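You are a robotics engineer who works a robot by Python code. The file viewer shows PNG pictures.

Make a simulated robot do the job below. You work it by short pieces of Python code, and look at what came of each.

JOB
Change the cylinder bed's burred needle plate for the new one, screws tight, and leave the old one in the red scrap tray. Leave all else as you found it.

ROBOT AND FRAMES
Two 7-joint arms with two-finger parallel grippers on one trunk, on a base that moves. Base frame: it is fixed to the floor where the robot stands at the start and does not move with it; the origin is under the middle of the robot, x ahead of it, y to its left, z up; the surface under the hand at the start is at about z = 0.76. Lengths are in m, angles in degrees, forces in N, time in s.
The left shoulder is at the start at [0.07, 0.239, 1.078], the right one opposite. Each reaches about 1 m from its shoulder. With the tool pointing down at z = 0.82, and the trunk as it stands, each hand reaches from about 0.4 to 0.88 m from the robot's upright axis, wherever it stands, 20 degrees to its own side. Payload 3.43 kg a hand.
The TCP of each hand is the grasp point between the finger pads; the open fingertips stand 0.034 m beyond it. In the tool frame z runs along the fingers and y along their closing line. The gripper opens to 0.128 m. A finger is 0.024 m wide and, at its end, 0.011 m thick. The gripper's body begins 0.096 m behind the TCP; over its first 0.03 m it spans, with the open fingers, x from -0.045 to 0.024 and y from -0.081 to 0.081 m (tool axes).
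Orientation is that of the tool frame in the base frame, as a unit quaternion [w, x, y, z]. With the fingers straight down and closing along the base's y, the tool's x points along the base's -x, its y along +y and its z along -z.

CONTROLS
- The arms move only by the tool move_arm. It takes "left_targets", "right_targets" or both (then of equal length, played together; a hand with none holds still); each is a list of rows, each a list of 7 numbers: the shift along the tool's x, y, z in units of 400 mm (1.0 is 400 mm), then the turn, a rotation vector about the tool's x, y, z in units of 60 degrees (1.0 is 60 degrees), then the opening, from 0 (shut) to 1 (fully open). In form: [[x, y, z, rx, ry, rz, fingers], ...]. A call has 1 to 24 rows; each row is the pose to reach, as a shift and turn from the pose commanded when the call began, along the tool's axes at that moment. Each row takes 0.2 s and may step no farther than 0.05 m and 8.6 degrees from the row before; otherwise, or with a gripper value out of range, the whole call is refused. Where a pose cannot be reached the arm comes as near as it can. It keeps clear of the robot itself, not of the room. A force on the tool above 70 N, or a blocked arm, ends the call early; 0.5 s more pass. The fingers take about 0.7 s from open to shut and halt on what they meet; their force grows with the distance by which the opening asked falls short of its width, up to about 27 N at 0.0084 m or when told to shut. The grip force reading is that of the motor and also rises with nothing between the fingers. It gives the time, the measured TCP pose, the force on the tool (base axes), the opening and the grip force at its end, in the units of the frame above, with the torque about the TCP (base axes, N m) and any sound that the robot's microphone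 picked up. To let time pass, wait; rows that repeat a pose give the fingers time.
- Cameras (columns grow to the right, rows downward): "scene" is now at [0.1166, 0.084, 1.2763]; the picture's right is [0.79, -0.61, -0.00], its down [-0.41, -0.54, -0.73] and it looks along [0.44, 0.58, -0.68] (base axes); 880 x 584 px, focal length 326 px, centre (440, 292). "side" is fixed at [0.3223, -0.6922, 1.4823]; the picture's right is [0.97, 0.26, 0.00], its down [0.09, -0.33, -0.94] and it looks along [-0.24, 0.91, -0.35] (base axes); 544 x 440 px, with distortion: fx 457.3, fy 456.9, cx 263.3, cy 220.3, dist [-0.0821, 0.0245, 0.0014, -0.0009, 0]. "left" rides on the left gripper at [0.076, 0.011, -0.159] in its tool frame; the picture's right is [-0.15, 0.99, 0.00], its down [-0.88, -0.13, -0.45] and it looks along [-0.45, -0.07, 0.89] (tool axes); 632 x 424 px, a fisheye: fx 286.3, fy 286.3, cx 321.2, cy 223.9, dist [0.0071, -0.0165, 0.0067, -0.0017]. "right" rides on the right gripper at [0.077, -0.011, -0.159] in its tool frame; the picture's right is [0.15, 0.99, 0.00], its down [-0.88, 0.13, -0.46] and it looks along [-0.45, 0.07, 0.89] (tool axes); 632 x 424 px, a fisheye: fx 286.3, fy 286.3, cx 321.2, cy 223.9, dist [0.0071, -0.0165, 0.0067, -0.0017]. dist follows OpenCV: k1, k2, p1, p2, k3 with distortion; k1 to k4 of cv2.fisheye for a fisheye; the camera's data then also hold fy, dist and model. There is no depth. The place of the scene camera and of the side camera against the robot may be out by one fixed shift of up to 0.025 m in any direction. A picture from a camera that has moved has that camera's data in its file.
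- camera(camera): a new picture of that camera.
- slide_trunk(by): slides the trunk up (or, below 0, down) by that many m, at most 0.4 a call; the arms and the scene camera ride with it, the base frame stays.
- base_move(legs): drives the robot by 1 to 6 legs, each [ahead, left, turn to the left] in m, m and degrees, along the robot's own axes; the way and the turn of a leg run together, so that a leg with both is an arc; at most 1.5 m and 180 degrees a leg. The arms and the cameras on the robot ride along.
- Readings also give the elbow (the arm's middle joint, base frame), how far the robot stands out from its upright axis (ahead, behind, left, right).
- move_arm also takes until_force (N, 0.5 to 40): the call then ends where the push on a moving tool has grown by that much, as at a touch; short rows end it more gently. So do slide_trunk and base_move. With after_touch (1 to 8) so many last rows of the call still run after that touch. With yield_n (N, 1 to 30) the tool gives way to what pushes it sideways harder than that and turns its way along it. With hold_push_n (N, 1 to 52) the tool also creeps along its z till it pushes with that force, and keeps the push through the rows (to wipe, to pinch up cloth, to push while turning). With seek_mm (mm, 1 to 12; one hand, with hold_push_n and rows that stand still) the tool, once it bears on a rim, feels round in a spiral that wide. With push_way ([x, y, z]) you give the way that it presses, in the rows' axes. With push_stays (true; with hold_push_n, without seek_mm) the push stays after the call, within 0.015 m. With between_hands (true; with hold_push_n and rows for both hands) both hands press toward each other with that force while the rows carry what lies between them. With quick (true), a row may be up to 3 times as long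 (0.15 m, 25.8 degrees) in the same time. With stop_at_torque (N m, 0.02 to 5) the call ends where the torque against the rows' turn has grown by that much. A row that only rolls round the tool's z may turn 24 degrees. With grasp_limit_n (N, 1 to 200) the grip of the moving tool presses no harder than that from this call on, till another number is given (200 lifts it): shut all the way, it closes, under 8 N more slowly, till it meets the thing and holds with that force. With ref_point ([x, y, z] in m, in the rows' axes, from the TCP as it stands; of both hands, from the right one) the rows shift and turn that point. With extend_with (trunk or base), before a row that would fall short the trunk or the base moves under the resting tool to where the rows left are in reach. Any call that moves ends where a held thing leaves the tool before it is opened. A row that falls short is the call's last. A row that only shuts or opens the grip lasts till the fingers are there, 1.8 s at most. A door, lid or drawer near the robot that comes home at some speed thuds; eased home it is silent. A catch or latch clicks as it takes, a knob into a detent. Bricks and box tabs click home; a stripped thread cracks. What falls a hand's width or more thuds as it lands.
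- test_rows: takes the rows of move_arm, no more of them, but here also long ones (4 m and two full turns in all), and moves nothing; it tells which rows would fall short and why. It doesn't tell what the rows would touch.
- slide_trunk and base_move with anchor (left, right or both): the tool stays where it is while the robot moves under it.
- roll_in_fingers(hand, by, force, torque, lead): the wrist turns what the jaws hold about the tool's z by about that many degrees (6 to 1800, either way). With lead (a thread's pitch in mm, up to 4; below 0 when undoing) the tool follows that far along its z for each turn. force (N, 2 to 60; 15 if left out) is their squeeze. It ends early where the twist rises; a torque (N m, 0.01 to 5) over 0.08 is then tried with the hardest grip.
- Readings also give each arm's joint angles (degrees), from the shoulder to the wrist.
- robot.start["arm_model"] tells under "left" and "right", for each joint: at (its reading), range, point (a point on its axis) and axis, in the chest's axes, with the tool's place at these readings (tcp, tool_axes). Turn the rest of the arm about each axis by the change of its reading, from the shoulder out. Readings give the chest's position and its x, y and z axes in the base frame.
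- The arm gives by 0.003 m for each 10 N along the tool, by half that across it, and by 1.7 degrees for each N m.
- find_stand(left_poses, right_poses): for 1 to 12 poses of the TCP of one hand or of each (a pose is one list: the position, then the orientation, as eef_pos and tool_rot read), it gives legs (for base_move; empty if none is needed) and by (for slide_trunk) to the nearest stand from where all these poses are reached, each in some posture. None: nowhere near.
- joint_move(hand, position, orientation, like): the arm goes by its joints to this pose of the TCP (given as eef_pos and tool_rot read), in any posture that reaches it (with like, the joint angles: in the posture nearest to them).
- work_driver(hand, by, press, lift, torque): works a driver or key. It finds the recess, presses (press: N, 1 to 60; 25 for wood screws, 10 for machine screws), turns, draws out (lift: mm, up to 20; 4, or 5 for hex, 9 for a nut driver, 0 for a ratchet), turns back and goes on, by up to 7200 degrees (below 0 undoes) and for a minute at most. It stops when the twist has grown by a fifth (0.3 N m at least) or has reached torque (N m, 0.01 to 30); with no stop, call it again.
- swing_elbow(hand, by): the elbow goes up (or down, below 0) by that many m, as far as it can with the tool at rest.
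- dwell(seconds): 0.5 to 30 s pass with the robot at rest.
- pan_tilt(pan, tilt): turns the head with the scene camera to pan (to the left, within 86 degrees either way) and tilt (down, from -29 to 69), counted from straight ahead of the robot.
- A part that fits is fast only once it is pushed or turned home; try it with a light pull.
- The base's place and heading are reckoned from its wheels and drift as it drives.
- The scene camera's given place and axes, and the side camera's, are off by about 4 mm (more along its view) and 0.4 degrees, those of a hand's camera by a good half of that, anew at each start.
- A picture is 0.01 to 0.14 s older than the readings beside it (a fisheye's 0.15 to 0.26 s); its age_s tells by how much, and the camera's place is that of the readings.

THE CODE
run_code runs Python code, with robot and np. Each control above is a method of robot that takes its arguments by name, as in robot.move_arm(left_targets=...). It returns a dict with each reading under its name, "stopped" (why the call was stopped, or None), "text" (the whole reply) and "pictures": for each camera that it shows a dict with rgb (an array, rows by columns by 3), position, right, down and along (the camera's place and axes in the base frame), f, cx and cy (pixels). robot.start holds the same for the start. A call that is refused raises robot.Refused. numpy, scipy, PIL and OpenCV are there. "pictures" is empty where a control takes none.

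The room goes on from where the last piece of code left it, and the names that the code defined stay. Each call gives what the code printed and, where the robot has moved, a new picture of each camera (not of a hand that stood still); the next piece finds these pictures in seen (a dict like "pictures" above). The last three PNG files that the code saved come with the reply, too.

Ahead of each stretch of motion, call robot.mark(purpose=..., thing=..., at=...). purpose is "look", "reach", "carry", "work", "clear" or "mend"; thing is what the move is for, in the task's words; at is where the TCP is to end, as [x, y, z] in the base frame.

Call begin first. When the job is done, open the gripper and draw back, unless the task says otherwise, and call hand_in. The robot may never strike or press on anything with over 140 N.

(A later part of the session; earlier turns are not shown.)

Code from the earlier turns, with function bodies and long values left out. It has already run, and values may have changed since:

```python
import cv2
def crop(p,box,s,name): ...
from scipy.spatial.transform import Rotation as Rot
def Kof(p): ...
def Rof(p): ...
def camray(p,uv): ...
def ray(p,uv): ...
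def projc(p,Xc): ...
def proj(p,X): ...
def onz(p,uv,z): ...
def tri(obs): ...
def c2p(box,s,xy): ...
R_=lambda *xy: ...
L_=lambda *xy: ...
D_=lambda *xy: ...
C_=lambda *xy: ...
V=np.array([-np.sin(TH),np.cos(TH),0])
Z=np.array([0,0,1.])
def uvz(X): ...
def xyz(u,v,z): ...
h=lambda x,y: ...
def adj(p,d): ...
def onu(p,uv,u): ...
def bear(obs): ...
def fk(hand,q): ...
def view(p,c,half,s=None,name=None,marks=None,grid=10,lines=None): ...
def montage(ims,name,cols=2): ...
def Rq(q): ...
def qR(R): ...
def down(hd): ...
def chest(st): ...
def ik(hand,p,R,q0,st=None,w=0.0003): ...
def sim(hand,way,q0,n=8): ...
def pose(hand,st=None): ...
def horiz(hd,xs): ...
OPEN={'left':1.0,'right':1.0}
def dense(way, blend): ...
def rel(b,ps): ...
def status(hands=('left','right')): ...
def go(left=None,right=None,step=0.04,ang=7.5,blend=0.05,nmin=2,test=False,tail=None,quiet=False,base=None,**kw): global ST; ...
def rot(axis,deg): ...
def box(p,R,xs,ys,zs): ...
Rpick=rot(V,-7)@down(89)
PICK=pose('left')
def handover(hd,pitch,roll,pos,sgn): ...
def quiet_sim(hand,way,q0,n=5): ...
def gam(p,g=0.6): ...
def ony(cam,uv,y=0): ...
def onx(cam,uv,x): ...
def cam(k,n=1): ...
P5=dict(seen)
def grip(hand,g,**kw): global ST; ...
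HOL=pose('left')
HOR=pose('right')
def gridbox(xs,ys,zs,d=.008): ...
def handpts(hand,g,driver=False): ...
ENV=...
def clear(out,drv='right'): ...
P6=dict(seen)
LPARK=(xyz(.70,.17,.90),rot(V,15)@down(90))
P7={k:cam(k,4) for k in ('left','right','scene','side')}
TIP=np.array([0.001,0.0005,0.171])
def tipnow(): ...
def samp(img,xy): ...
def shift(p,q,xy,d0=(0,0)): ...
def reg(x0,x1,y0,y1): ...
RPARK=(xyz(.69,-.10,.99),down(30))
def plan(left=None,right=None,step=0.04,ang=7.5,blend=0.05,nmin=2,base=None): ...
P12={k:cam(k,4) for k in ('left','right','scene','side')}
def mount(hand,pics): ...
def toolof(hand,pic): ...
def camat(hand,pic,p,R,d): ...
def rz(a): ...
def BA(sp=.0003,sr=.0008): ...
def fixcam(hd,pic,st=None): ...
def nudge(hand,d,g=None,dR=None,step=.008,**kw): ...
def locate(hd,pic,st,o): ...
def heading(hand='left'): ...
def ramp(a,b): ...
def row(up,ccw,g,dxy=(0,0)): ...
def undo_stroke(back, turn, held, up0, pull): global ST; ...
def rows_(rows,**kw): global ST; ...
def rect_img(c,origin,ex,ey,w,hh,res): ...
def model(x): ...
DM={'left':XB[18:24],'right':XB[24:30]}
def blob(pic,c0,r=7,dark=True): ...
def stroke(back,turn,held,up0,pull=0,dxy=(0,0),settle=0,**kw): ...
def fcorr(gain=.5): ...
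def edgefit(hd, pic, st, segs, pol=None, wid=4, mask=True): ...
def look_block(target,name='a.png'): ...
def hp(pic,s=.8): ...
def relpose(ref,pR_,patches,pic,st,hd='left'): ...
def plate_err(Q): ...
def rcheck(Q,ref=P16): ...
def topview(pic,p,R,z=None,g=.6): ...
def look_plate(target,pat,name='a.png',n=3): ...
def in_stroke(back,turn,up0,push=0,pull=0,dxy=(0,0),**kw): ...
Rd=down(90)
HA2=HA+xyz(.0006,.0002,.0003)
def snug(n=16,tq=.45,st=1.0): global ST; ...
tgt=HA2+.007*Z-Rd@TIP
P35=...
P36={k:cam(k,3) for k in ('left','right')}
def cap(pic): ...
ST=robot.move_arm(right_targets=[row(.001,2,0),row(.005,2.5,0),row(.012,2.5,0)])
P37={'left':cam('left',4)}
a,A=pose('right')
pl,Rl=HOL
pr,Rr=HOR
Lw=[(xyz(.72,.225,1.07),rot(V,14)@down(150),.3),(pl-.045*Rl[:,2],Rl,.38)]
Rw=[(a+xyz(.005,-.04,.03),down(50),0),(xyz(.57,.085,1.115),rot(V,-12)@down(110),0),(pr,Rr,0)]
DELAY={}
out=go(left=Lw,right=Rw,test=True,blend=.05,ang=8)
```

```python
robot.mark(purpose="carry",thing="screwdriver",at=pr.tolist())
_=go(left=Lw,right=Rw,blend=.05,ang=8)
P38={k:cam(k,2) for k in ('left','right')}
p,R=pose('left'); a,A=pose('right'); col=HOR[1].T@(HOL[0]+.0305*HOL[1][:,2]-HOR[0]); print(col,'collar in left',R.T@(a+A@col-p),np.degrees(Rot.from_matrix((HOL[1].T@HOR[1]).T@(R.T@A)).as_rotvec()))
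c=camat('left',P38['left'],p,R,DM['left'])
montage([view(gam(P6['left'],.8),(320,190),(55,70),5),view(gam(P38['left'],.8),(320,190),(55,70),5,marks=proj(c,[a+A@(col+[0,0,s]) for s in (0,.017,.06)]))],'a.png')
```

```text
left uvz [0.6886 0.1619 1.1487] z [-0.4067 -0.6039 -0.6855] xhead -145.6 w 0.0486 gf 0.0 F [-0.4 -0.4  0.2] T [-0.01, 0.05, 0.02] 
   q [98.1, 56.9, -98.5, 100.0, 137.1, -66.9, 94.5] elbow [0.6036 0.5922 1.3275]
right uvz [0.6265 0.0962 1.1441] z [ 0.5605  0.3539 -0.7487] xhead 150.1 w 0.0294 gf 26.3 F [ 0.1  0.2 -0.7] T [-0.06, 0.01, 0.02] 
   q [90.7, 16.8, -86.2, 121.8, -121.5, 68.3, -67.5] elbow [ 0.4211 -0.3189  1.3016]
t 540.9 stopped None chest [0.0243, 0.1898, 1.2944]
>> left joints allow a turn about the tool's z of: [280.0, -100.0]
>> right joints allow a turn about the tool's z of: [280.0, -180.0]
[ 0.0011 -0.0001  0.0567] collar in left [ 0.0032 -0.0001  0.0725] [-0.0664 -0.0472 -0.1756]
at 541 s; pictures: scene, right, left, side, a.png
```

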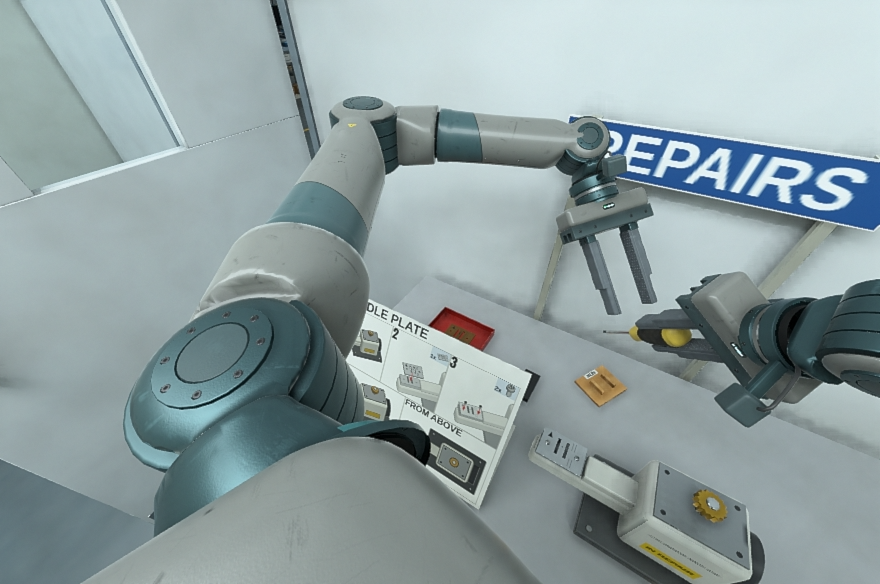

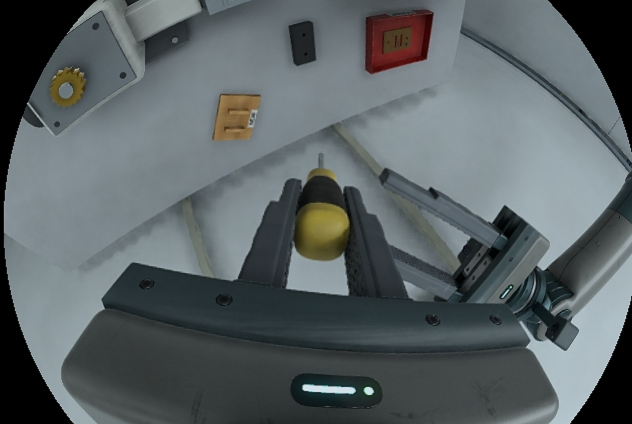

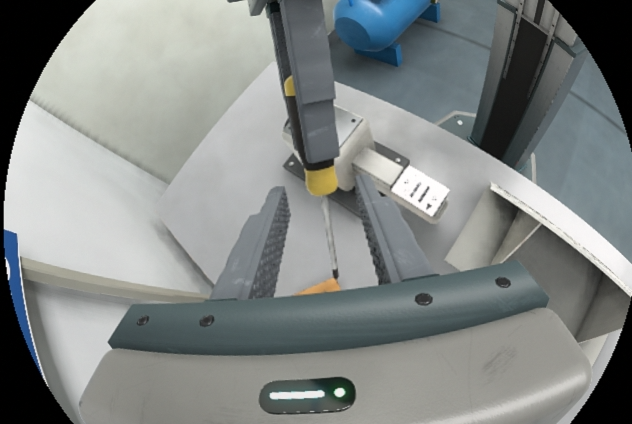

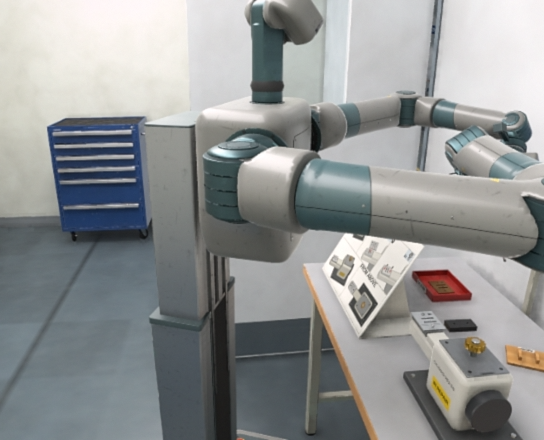

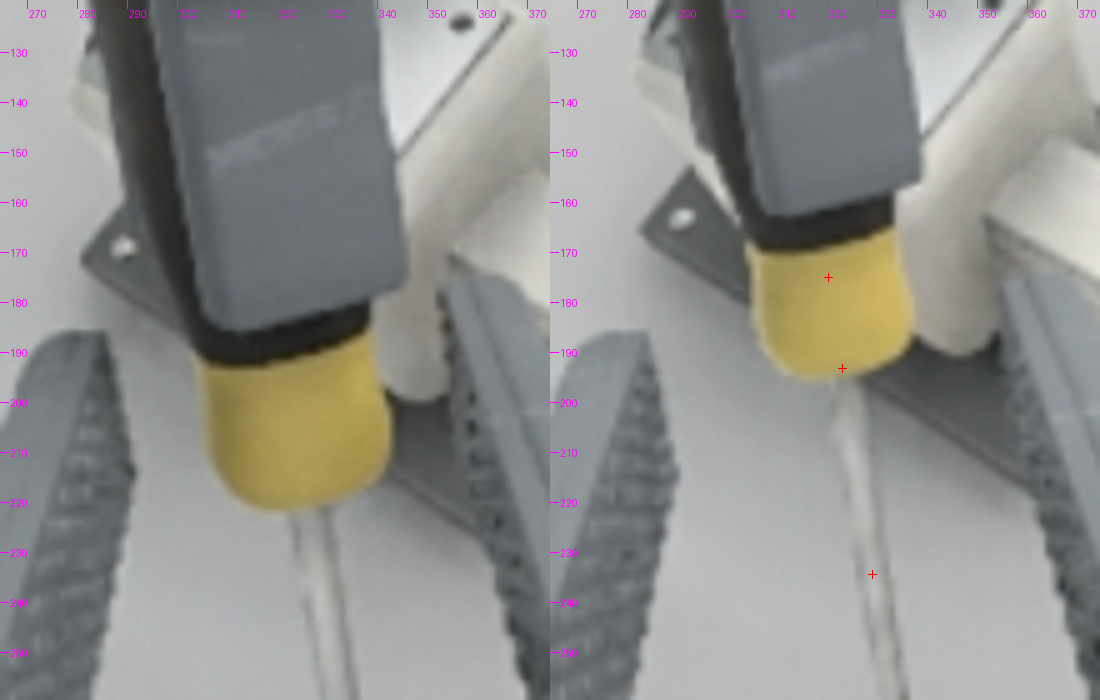

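```python
robot.mark(purpose="reach",thing="screwdriver",at=(p+R@[.002,0,.045]).tolist())
_=go(left=[(p+R@[.0018,.0004,.045],R,.36)],step=.018)
P39={k:cam(k,2) for k in ('left','right')}
p,R=pose('left'); a,A=pose('right'); cl=R.T@(a+A@col-p); print(cl)
if abs(cl[1])<.0025 and cl[2]<.031 and np.linalg.norm(ST['left_force'])<4:
    grip('left',0.0); status(['right'])
P40={k:cam(k,2) for k in ('left','right')}
montage([view(gam(P5['left'],.8),(320,190),(50,50),5),view(gam(P40['left'],.8),(320,190),(50,50),5),view(gam(P5['right']),(330,175),(35,35),7),view(gam(P40['right']),(330,175),(35,35),7)],'a.png')
```

```text
left uvz [0.6674 0.1345 1.12  ] z [-0.406  -0.606  -0.6841] xhead -145.6 w 0.0456 gf 0.0 F [-0.4  0.   0.5] T [0.04, 0.02, 0.02] 
   q [96.3, 55.0, -100.5, 103.6, 135.1, -60.4, 96.1] elbow [0.6112 0.5787 1.316 ]
t 542.4 stopped None chest [0.0251, 0.1895, 1.2951]
>> left joints allow a turn about the tool's z of: [280.0, -100.0]
[-0.0036 -0.0034  0.0285]
at 542 s; pictures: scene, left, side, a.png
```

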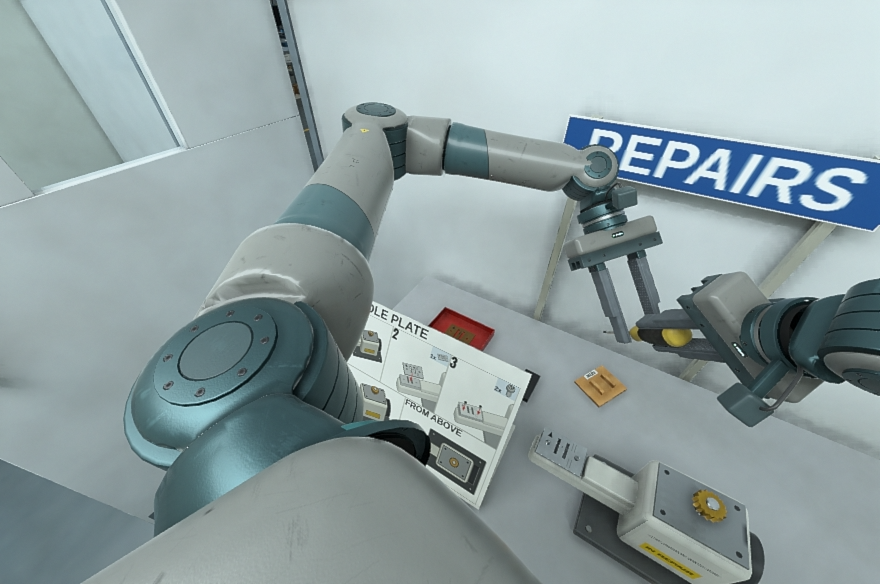

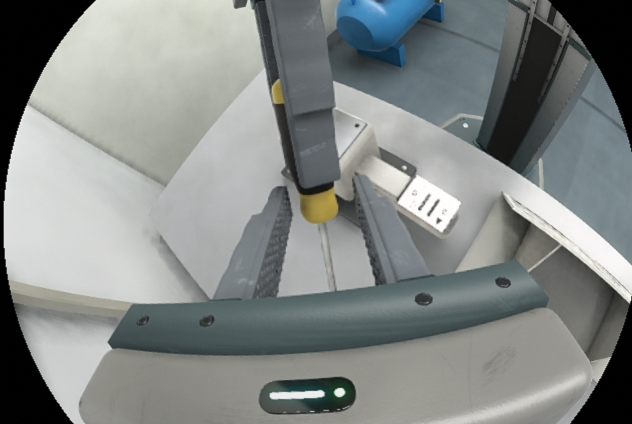

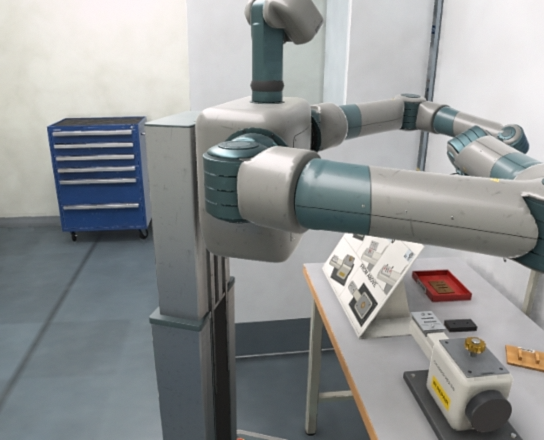

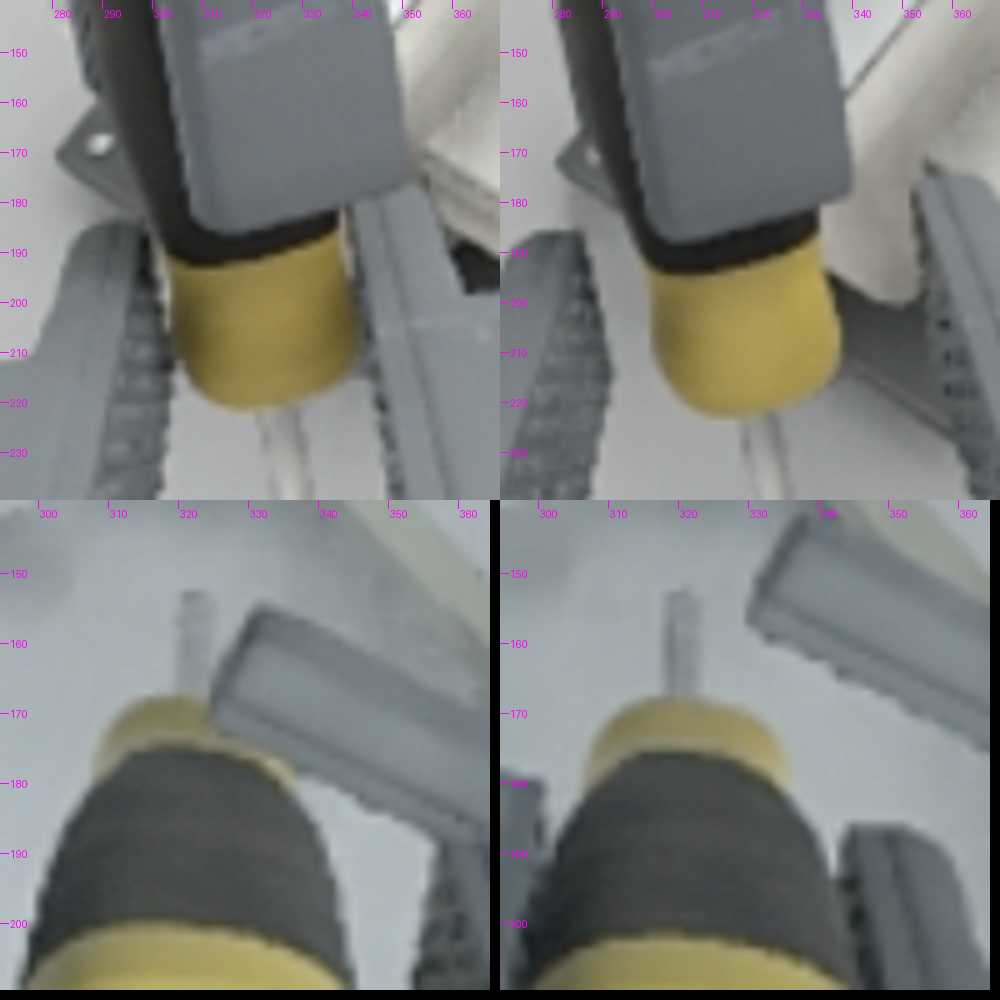

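```python
import inspect
status()
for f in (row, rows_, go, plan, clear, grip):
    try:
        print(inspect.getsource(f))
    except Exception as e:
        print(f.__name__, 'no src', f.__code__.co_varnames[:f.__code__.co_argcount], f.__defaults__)
print(PICK, uvz(PICK), Rpick)
print(HOL, HOR)
print(LPARK, RPARK)
```

```text
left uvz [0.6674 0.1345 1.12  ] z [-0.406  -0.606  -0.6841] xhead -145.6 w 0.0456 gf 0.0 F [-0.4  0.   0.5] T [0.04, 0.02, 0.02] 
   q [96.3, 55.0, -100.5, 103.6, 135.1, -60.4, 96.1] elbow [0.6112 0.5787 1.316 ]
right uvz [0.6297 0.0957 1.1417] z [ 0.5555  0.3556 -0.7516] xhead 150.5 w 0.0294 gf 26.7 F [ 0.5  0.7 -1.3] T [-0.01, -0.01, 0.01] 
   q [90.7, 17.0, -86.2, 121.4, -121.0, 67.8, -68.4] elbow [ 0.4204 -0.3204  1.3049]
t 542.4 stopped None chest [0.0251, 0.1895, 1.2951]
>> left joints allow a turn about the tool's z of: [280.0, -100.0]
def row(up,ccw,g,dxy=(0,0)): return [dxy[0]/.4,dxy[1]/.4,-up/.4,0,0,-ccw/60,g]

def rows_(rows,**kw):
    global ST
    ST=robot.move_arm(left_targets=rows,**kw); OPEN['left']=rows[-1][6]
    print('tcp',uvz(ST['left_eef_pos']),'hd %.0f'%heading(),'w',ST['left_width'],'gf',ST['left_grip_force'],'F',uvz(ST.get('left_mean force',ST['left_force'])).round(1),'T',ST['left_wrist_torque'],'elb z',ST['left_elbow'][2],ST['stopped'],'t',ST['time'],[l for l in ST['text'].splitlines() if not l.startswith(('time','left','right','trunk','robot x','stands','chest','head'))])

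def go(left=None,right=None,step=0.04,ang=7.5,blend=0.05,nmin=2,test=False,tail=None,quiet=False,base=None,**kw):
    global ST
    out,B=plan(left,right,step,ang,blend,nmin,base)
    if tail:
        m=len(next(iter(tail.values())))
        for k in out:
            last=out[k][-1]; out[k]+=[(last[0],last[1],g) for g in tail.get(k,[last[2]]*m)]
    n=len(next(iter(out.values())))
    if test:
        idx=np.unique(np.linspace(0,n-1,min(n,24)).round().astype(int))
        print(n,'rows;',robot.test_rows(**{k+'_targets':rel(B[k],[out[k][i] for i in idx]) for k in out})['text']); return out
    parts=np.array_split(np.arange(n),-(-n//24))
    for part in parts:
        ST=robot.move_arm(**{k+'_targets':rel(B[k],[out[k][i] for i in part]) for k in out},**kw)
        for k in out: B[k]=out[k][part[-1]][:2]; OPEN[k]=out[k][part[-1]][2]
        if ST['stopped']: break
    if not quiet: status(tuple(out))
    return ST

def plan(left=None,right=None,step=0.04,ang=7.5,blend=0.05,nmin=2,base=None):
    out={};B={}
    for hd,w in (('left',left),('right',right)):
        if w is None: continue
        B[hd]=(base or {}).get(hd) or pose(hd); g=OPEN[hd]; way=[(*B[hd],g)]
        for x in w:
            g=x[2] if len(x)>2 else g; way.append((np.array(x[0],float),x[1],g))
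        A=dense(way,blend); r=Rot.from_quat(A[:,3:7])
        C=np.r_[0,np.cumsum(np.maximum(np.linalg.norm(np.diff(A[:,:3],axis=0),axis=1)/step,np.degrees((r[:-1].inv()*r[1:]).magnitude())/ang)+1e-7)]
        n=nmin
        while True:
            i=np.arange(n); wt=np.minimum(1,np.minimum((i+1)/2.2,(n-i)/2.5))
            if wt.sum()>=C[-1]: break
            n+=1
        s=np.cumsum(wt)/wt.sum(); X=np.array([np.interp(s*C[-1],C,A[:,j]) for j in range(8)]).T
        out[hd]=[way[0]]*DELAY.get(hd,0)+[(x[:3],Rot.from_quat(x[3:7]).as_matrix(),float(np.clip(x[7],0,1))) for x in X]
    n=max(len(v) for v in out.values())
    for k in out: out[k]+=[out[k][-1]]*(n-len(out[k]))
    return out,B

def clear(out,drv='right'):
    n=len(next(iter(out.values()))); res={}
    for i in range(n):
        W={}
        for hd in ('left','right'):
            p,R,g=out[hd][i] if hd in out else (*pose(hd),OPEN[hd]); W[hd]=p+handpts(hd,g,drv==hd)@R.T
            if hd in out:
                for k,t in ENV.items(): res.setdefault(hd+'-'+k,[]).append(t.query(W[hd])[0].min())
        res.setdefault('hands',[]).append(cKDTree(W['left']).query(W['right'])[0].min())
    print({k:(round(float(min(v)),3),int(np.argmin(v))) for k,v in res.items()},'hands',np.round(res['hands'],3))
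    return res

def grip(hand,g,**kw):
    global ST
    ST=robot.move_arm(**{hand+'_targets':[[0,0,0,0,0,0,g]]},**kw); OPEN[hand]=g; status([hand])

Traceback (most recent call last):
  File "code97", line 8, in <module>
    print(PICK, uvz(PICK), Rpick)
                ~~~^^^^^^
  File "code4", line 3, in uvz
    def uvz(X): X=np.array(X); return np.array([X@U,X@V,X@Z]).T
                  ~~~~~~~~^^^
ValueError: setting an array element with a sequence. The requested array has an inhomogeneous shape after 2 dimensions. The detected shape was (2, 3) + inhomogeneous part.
at 542 s; pictures: none, as the robot has not moved
```

```python
print(PICK, Rpick, HOL, HOR, LPARK, RPARK, DELAY, sep='\n')
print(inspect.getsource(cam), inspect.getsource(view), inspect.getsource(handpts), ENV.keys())
from PIL import Image
for n in ('left','right','scene'):
    p=robot.camera(camera=n)['pictures'][n]
    Image.fromarray(p['rgb']).resize((p['rgb'].shape[1]*2,p['rgb'].shape[0]*2),Image.LANCZOS).save(f'n_{n}.png')
```

```text
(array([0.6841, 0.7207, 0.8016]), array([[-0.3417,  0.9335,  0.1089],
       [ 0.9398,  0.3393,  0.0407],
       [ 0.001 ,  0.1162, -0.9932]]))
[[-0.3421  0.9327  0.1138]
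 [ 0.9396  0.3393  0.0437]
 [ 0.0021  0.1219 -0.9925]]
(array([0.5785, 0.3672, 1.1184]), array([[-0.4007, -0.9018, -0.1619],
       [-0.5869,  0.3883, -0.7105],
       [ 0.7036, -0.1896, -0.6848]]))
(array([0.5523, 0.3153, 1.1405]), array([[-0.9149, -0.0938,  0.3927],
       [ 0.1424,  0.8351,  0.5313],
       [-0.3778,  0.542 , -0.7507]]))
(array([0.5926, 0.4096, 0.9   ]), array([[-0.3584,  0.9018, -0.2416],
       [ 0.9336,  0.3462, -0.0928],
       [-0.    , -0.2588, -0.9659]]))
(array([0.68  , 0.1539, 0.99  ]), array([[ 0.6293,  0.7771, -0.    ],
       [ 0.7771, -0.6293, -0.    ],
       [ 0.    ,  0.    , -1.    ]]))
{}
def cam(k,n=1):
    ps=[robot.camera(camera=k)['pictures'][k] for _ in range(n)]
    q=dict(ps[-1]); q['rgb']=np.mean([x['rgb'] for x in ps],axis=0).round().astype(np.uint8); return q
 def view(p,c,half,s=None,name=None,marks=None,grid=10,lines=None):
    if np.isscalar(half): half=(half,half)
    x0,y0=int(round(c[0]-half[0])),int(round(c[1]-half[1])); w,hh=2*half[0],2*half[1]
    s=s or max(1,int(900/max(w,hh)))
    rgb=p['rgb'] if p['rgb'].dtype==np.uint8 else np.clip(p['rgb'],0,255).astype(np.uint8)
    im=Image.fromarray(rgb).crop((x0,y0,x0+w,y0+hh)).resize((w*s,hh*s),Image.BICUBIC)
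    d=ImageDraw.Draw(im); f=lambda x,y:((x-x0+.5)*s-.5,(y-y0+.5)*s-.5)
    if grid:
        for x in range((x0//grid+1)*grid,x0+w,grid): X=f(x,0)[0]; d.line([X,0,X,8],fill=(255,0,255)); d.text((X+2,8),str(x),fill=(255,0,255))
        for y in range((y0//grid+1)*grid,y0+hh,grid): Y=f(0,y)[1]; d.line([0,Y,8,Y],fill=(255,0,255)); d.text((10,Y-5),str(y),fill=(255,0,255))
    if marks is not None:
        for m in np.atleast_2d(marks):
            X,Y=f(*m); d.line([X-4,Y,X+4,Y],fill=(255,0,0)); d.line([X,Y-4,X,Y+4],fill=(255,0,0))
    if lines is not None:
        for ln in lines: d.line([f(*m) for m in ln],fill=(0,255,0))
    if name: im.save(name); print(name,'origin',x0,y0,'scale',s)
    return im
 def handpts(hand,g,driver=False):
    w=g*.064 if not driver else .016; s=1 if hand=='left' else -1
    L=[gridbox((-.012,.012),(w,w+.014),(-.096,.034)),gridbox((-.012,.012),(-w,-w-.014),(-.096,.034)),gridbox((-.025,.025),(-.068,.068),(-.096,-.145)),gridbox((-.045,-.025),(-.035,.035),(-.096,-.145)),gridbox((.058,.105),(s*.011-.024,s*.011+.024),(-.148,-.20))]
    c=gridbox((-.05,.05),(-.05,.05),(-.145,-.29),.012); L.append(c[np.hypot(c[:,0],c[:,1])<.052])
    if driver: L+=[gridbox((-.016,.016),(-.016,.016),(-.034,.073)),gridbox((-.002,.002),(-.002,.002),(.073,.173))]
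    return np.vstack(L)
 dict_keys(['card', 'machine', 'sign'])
at 542 s; pictures: n_left.png, n_right.png, n_scene.png
```

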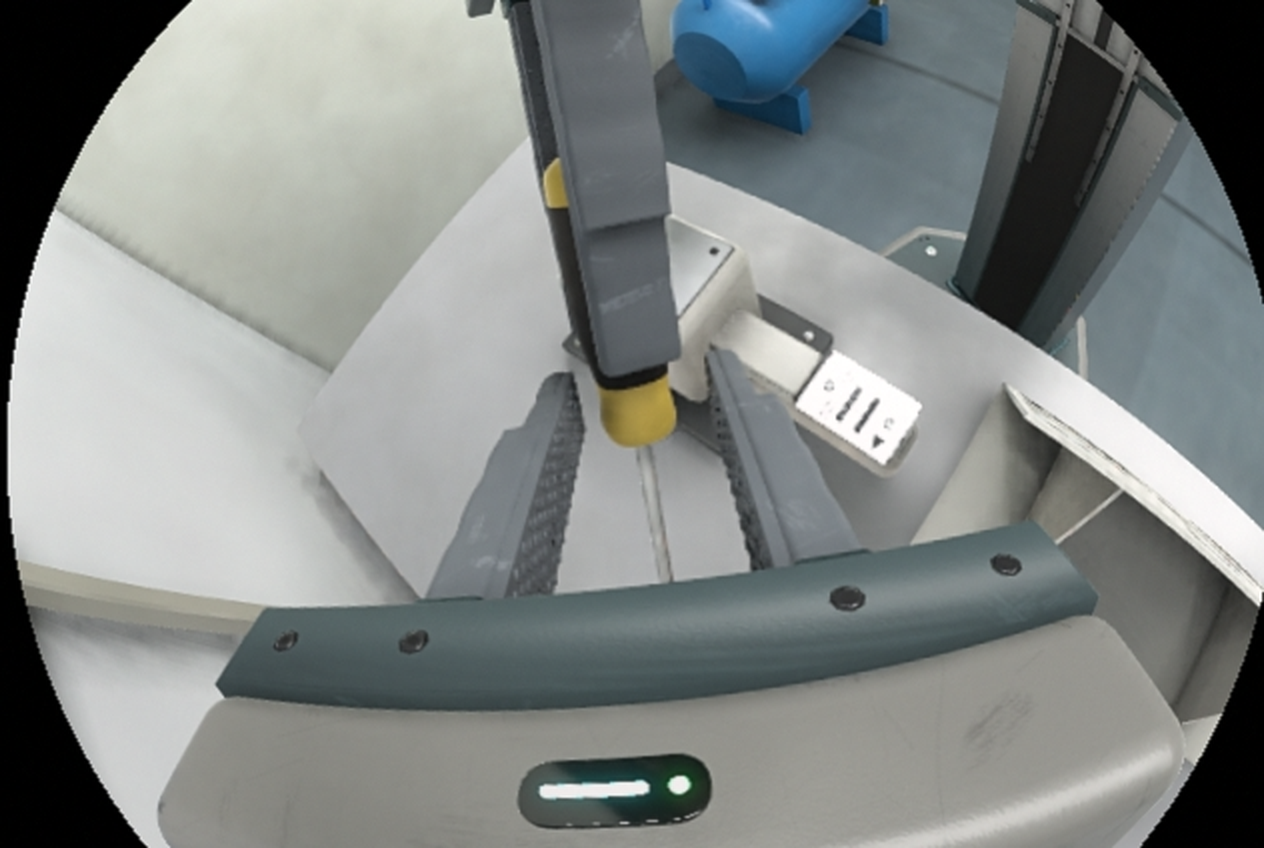

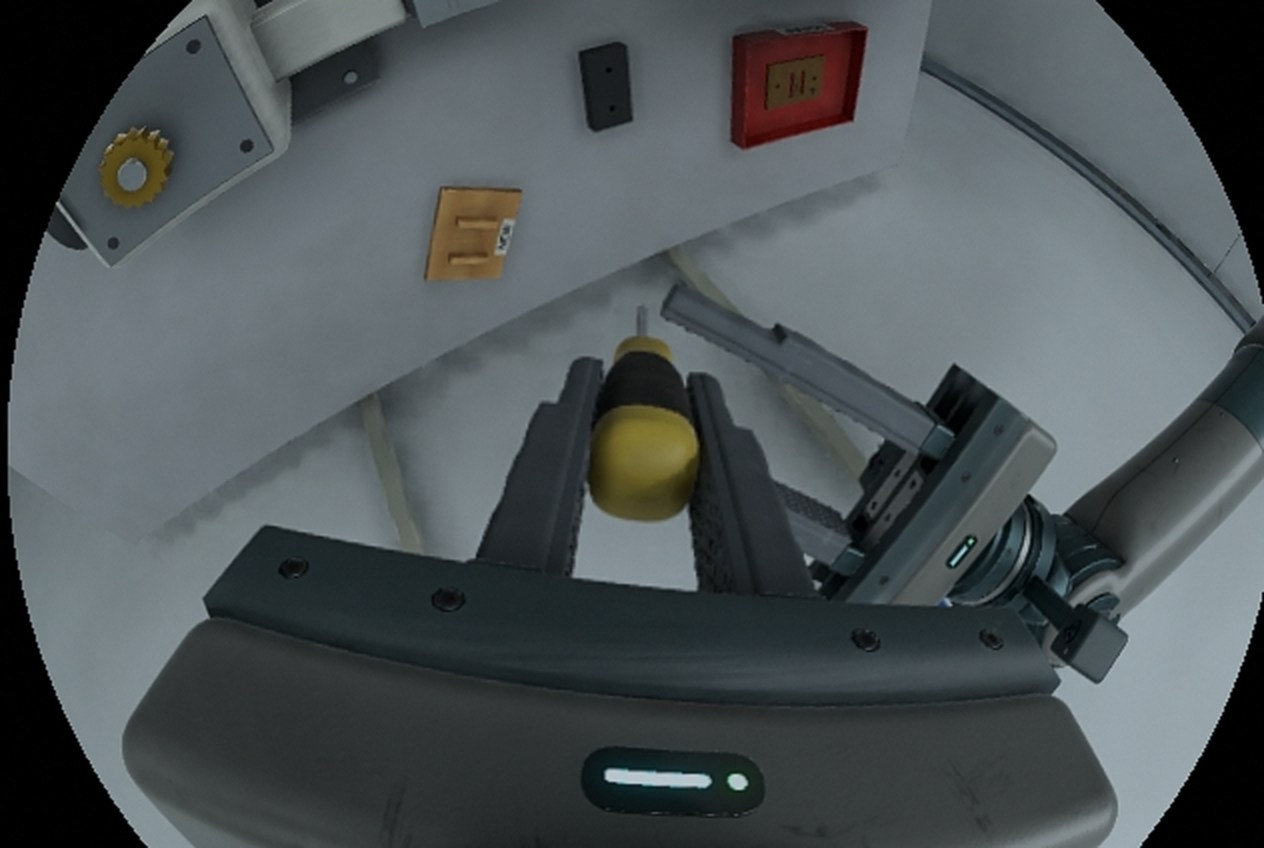

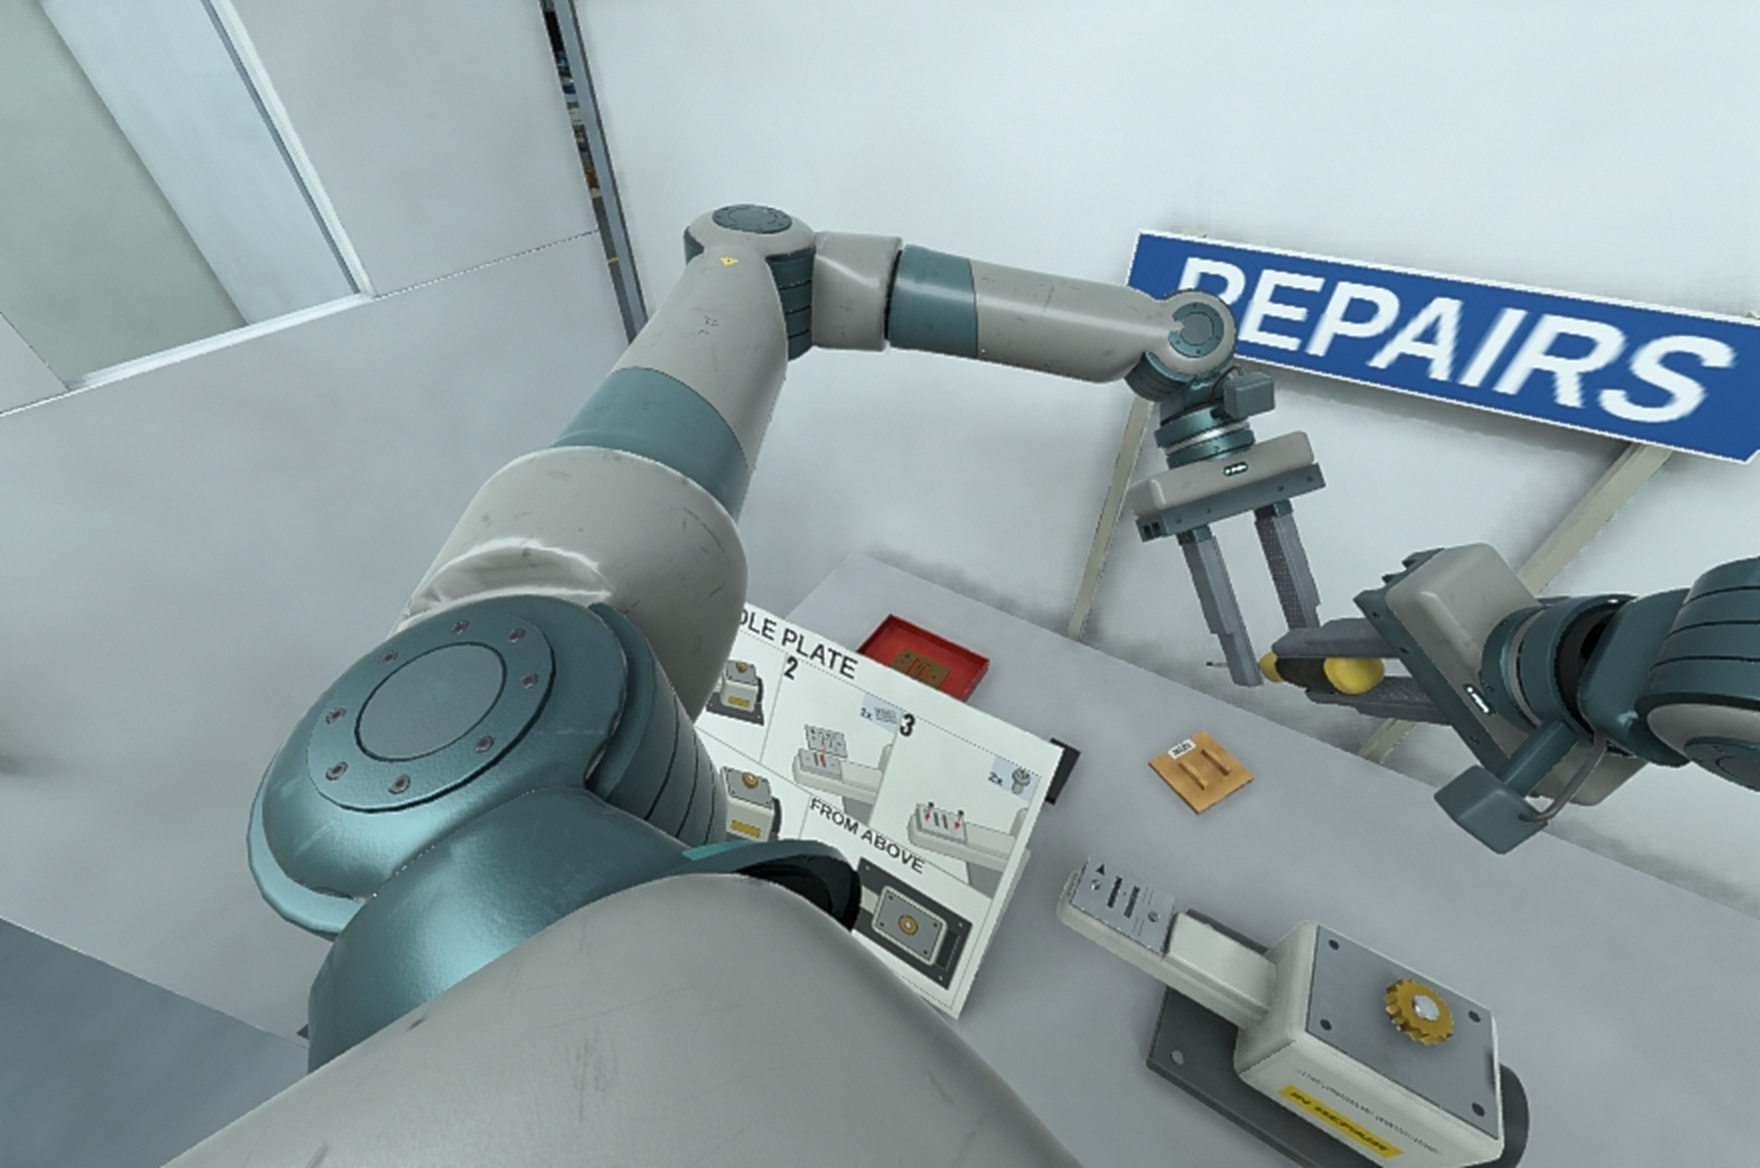

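```python
pl,Rl=pose('left'); pr,Rr=pose('right')
print('right tcp in left frame now',Rl.T@(pr-pl),'axis',Rl.T@Rr[:,2])
print('at first handover',HOL[1].T@(HOR[0]-HOL[0]),'axis',HOL[1].T@HOR[1][:,2])
robot.mark(purpose='reach',thing='screwdriver',at=list(map(float,pl+Rl@np.array([0,-.002,.0015]))))
rows_([row(-.0015,0,.36,(0,-.002)), row(-.0015,0,0.0,(0,-.002))])
status()
for n in ('left','right'):
    p=cam(n,2)
    view(p,(325,190),110,name=f'n_{n}.png')
```

```text
right tcp in left frame now [ 0.0529 -0.0044  0.024 ] axis [-0.9973 -0.0009  0.0731]
at first handover [ 0.0565 -0.0007  0.026 ] axis [-0.9973 -0.0054  0.073 ]
tcp [0.6696 0.1321 1.1195] hd 214 w 0.0271 gf 26.5 F [1.2 0.3 1.3] T [-0.02, -0.03, 0.03] elb z 1.3174 None t 543.4 []
left uvz [0.6696 0.1321 1.1195] z [-0.407  -0.608  -0.6817] xhead -145.6 w 0.0271 gf 26.5 F [1.2 0.3 1.3] T [-0.02, -0.03, 0.03] 
   q [96.1, 54.7, -100.4, 103.2, 135.2, -60.3, 96.0] elbow [0.6111 0.5785 1.3174]
right uvz [0.6294 0.0957 1.1413] z [ 0.554   0.3564 -0.7524] xhead 150.6 w 0.0294 gf 26.6 F [-1.5 -0.6 -0.9] T [-0.05, 0.14, 0.01] 
   q [90.7, 17.0, -86.2, 121.4, -120.9, 67.7, -68.5] elbow [ 0.4204 -0.3204  1.3049]
t 543.4 stopped None chest [0.0251, 0.1895, 1.2951]
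>> left joints allow a turn about the tool's z of: [280.0, -100.0]
n_left.png origin 215 80 scale 4
n_right.png origin 215 80 scale 4
at 543 s; pictures: scene, left, side, n_left.png, n_right.png
```

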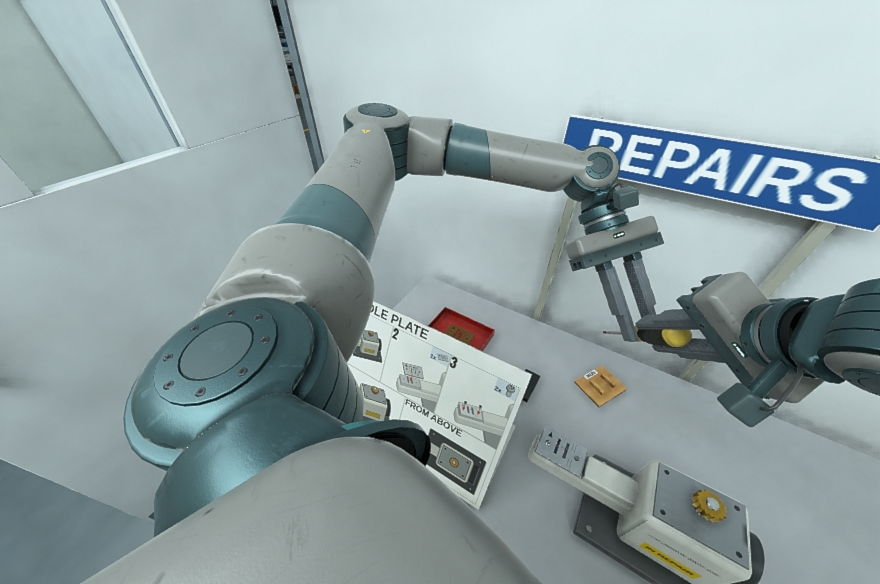

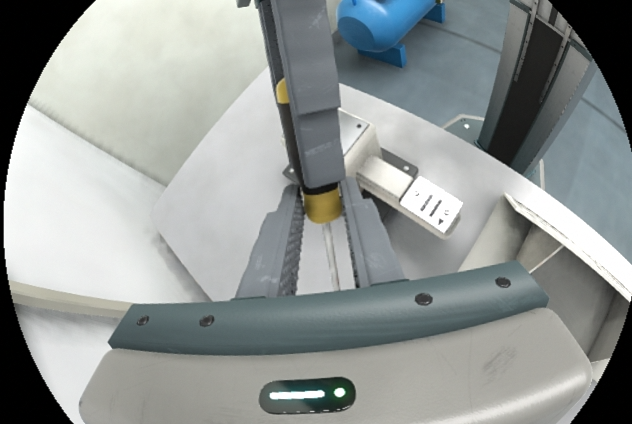

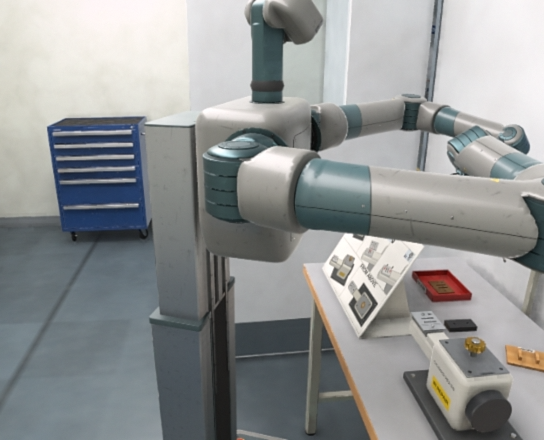

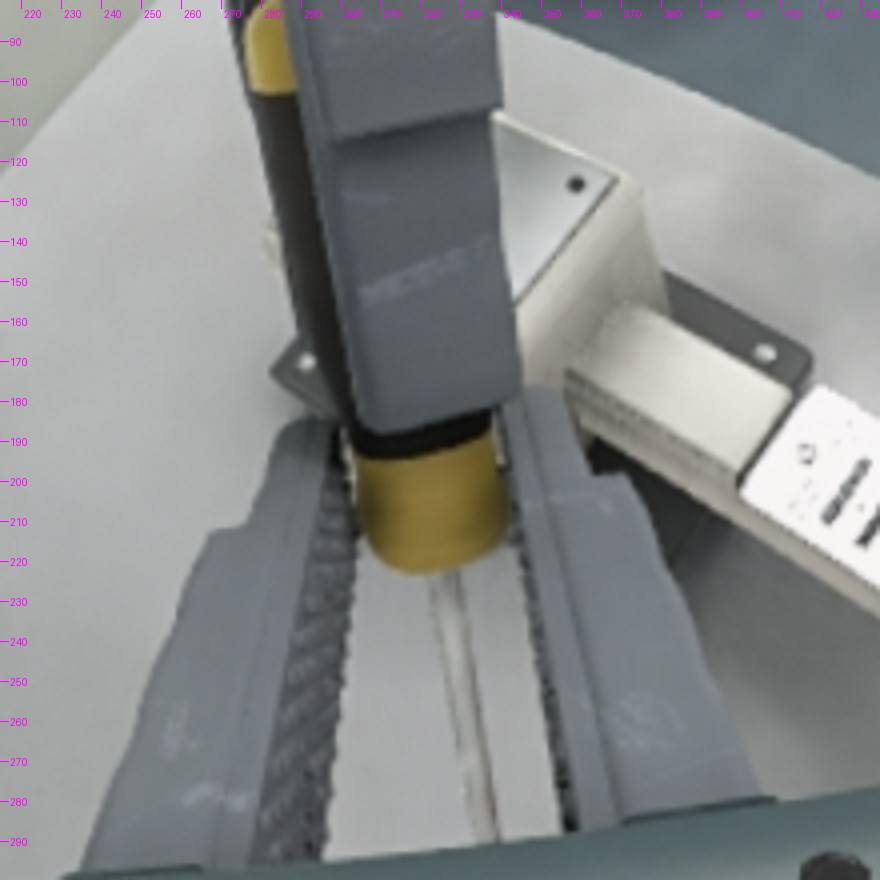

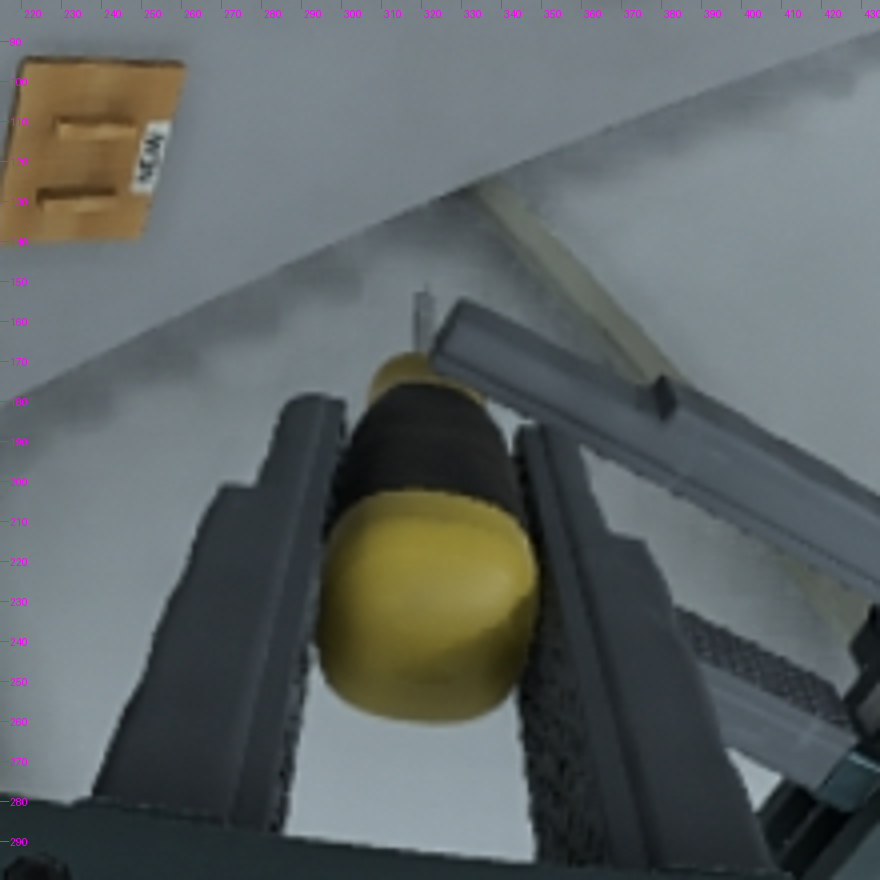

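```python
pr,Rr=pose('right')
RB=pr-0.13*Rr[:,2]+np.array([0,0,0.0])
print(uvz(RB))
o=go(right=[(RB,Rr,.42)],test=True)
robot.mark(purpose='clear',thing='screwdriver',at=list(map(float,RB)))
rws=[[0,0,0,0,0,0,.42]]+[[0,0,-d/.4,0,0,0,.42] for d in (.012,.035,.065,.095,.118,.13)]
ST=robot.move_arm(right_targets=rws); OPEN['right']=.42
status()
p=cam('left',2); view(p,(325,170),130,name='n_left.png')
PRE=PICK[0]-0.07*PICK[1][:,2]
o=go(left=[(xyz(.79,.33,1.04),down(125),0.),(PRE,Rpick,0.)],test=True); clear(o,drv=None)
```

```text
[0.5574 0.0494 1.2391]
5 rows; every row is in reach
left uvz [0.6698 0.1316 1.1192] z [-0.4068 -0.6067 -0.6829] xhead -145.4 w 0.0271 gf 27.5 F [0.6 0.1 0.5] T [-0.03, -0.01, -0.01] 
   q [96.1, 54.6, -100.4, 103.1, 135.2, -60.4, 96.0] elbow [0.6105 0.5756 1.3183]
right uvz [0.5565 0.0497 1.2386] z [ 0.5571  0.3605 -0.7482] xhead 150.4 w 0.0533 gf 0.1 F [-1.1  0.4  0.3] T [0.01, 0.02, -0.04] 
   q [100.8, 25.6, -78.2, 132.4, -106.6, 71.8, -66.0] elbow [ 0.3764 -0.3642  1.3729]
t 545.6 stopped None chest [0.0248, 0.189, 1.2947]
>> right joints allow a turn about the tool's z of: [250.0, -110.0]
n_left.png origin 195 40 scale 3
21 rows; every row is in reach
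{'left-card': (0.145, 4), 'left-machine': (0.217, 0), 'left-sign': (0.04, 7), 'hands': (0.132, 0)} hands [0.132 0.139 0.147 0.157 0.168 0.173 0.177 0.183 0.19  0.2   0.21  0.221 0.232 0.242 0.258 0.286 0.309 0.333 0.359 0.378 0.388]
at 546 s; pictures: scene, right, side, n_left.png
```

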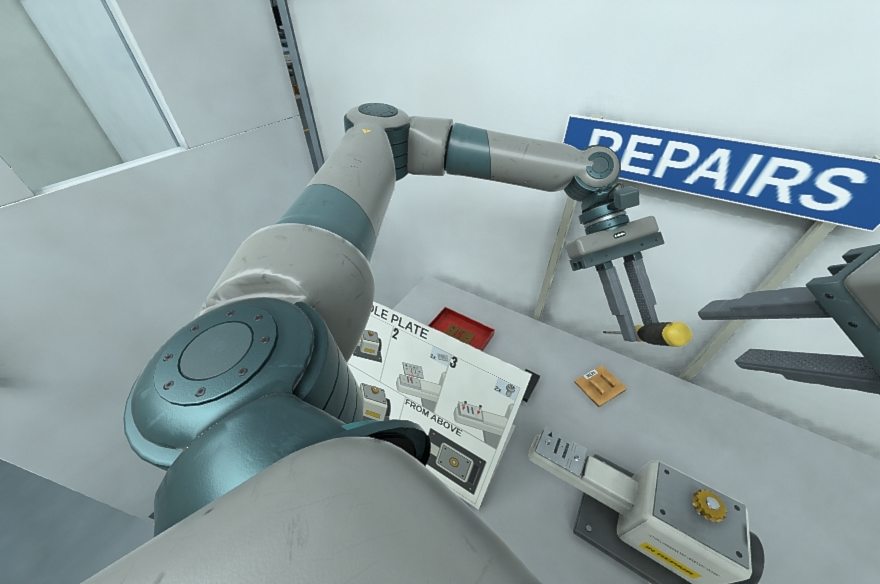

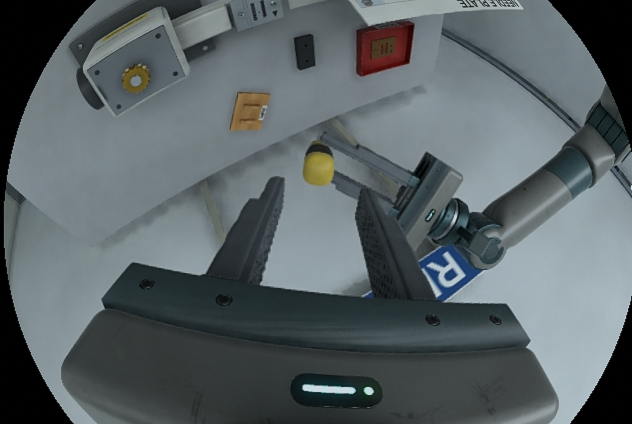

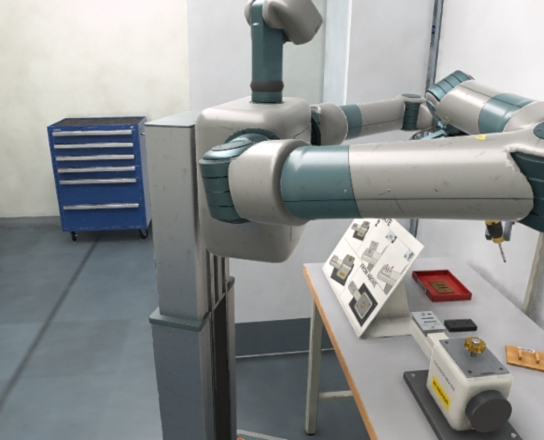

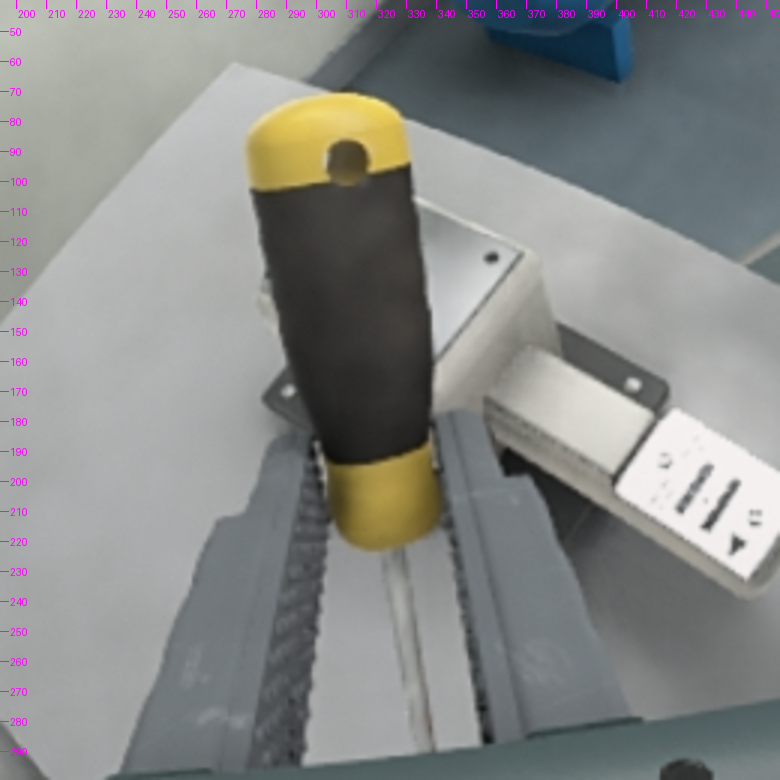

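```python
for nm in ('P1','P2','P3'):
    P=globals()[nm]; print(nm,type(P),list(P.keys()), uvz(P['position']) if 'position' in P else None)
    if 'rgb' in P: Image.fromarray(P['rgb'].astype(np.uint8)).resize((1264,848),Image.LANCZOS).save(nm+'.png')
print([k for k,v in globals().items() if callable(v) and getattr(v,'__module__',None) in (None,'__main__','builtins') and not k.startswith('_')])
```

```text
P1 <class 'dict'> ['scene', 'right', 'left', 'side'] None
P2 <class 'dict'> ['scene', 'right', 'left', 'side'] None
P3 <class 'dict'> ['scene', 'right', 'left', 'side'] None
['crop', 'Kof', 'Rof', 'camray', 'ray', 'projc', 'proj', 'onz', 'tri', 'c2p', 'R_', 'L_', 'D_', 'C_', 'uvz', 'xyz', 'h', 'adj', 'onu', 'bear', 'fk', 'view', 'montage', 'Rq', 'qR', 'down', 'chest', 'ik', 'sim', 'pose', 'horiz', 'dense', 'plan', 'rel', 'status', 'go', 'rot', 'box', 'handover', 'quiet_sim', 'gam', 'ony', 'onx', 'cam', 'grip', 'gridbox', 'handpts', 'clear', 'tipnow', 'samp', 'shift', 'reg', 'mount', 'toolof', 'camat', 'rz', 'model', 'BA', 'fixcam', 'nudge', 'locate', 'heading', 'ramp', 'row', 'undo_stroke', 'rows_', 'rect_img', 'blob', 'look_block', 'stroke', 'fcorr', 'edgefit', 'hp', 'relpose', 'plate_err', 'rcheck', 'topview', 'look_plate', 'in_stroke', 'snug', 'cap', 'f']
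at 546 s; pictures: none, as the robot has not moved
```

```python
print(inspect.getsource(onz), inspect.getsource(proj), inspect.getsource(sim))
for nm in ('P1','P2','P3'):
    P=globals()[nm]['left']; print(nm, uvz(P['position']))
    Image.fromarray(P['rgb'].astype(np.uint8)).resize((1264,848),Image.LANCZOS).save(nm+'.png')
```

```text
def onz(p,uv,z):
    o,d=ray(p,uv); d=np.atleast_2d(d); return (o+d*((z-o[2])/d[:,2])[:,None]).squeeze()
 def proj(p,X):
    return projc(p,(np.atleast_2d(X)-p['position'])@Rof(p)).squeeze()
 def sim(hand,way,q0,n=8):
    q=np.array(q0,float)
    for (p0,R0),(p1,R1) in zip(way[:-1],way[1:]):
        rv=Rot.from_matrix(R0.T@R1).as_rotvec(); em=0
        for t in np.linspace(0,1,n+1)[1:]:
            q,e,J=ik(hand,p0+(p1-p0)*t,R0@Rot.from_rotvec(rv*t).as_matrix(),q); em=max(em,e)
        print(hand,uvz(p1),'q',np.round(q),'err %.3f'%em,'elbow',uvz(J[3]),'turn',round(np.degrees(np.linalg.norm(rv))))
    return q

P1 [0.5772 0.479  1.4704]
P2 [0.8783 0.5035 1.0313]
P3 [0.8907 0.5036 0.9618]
at 546 s; pictures: P1.png, P2.png, P3.png
```

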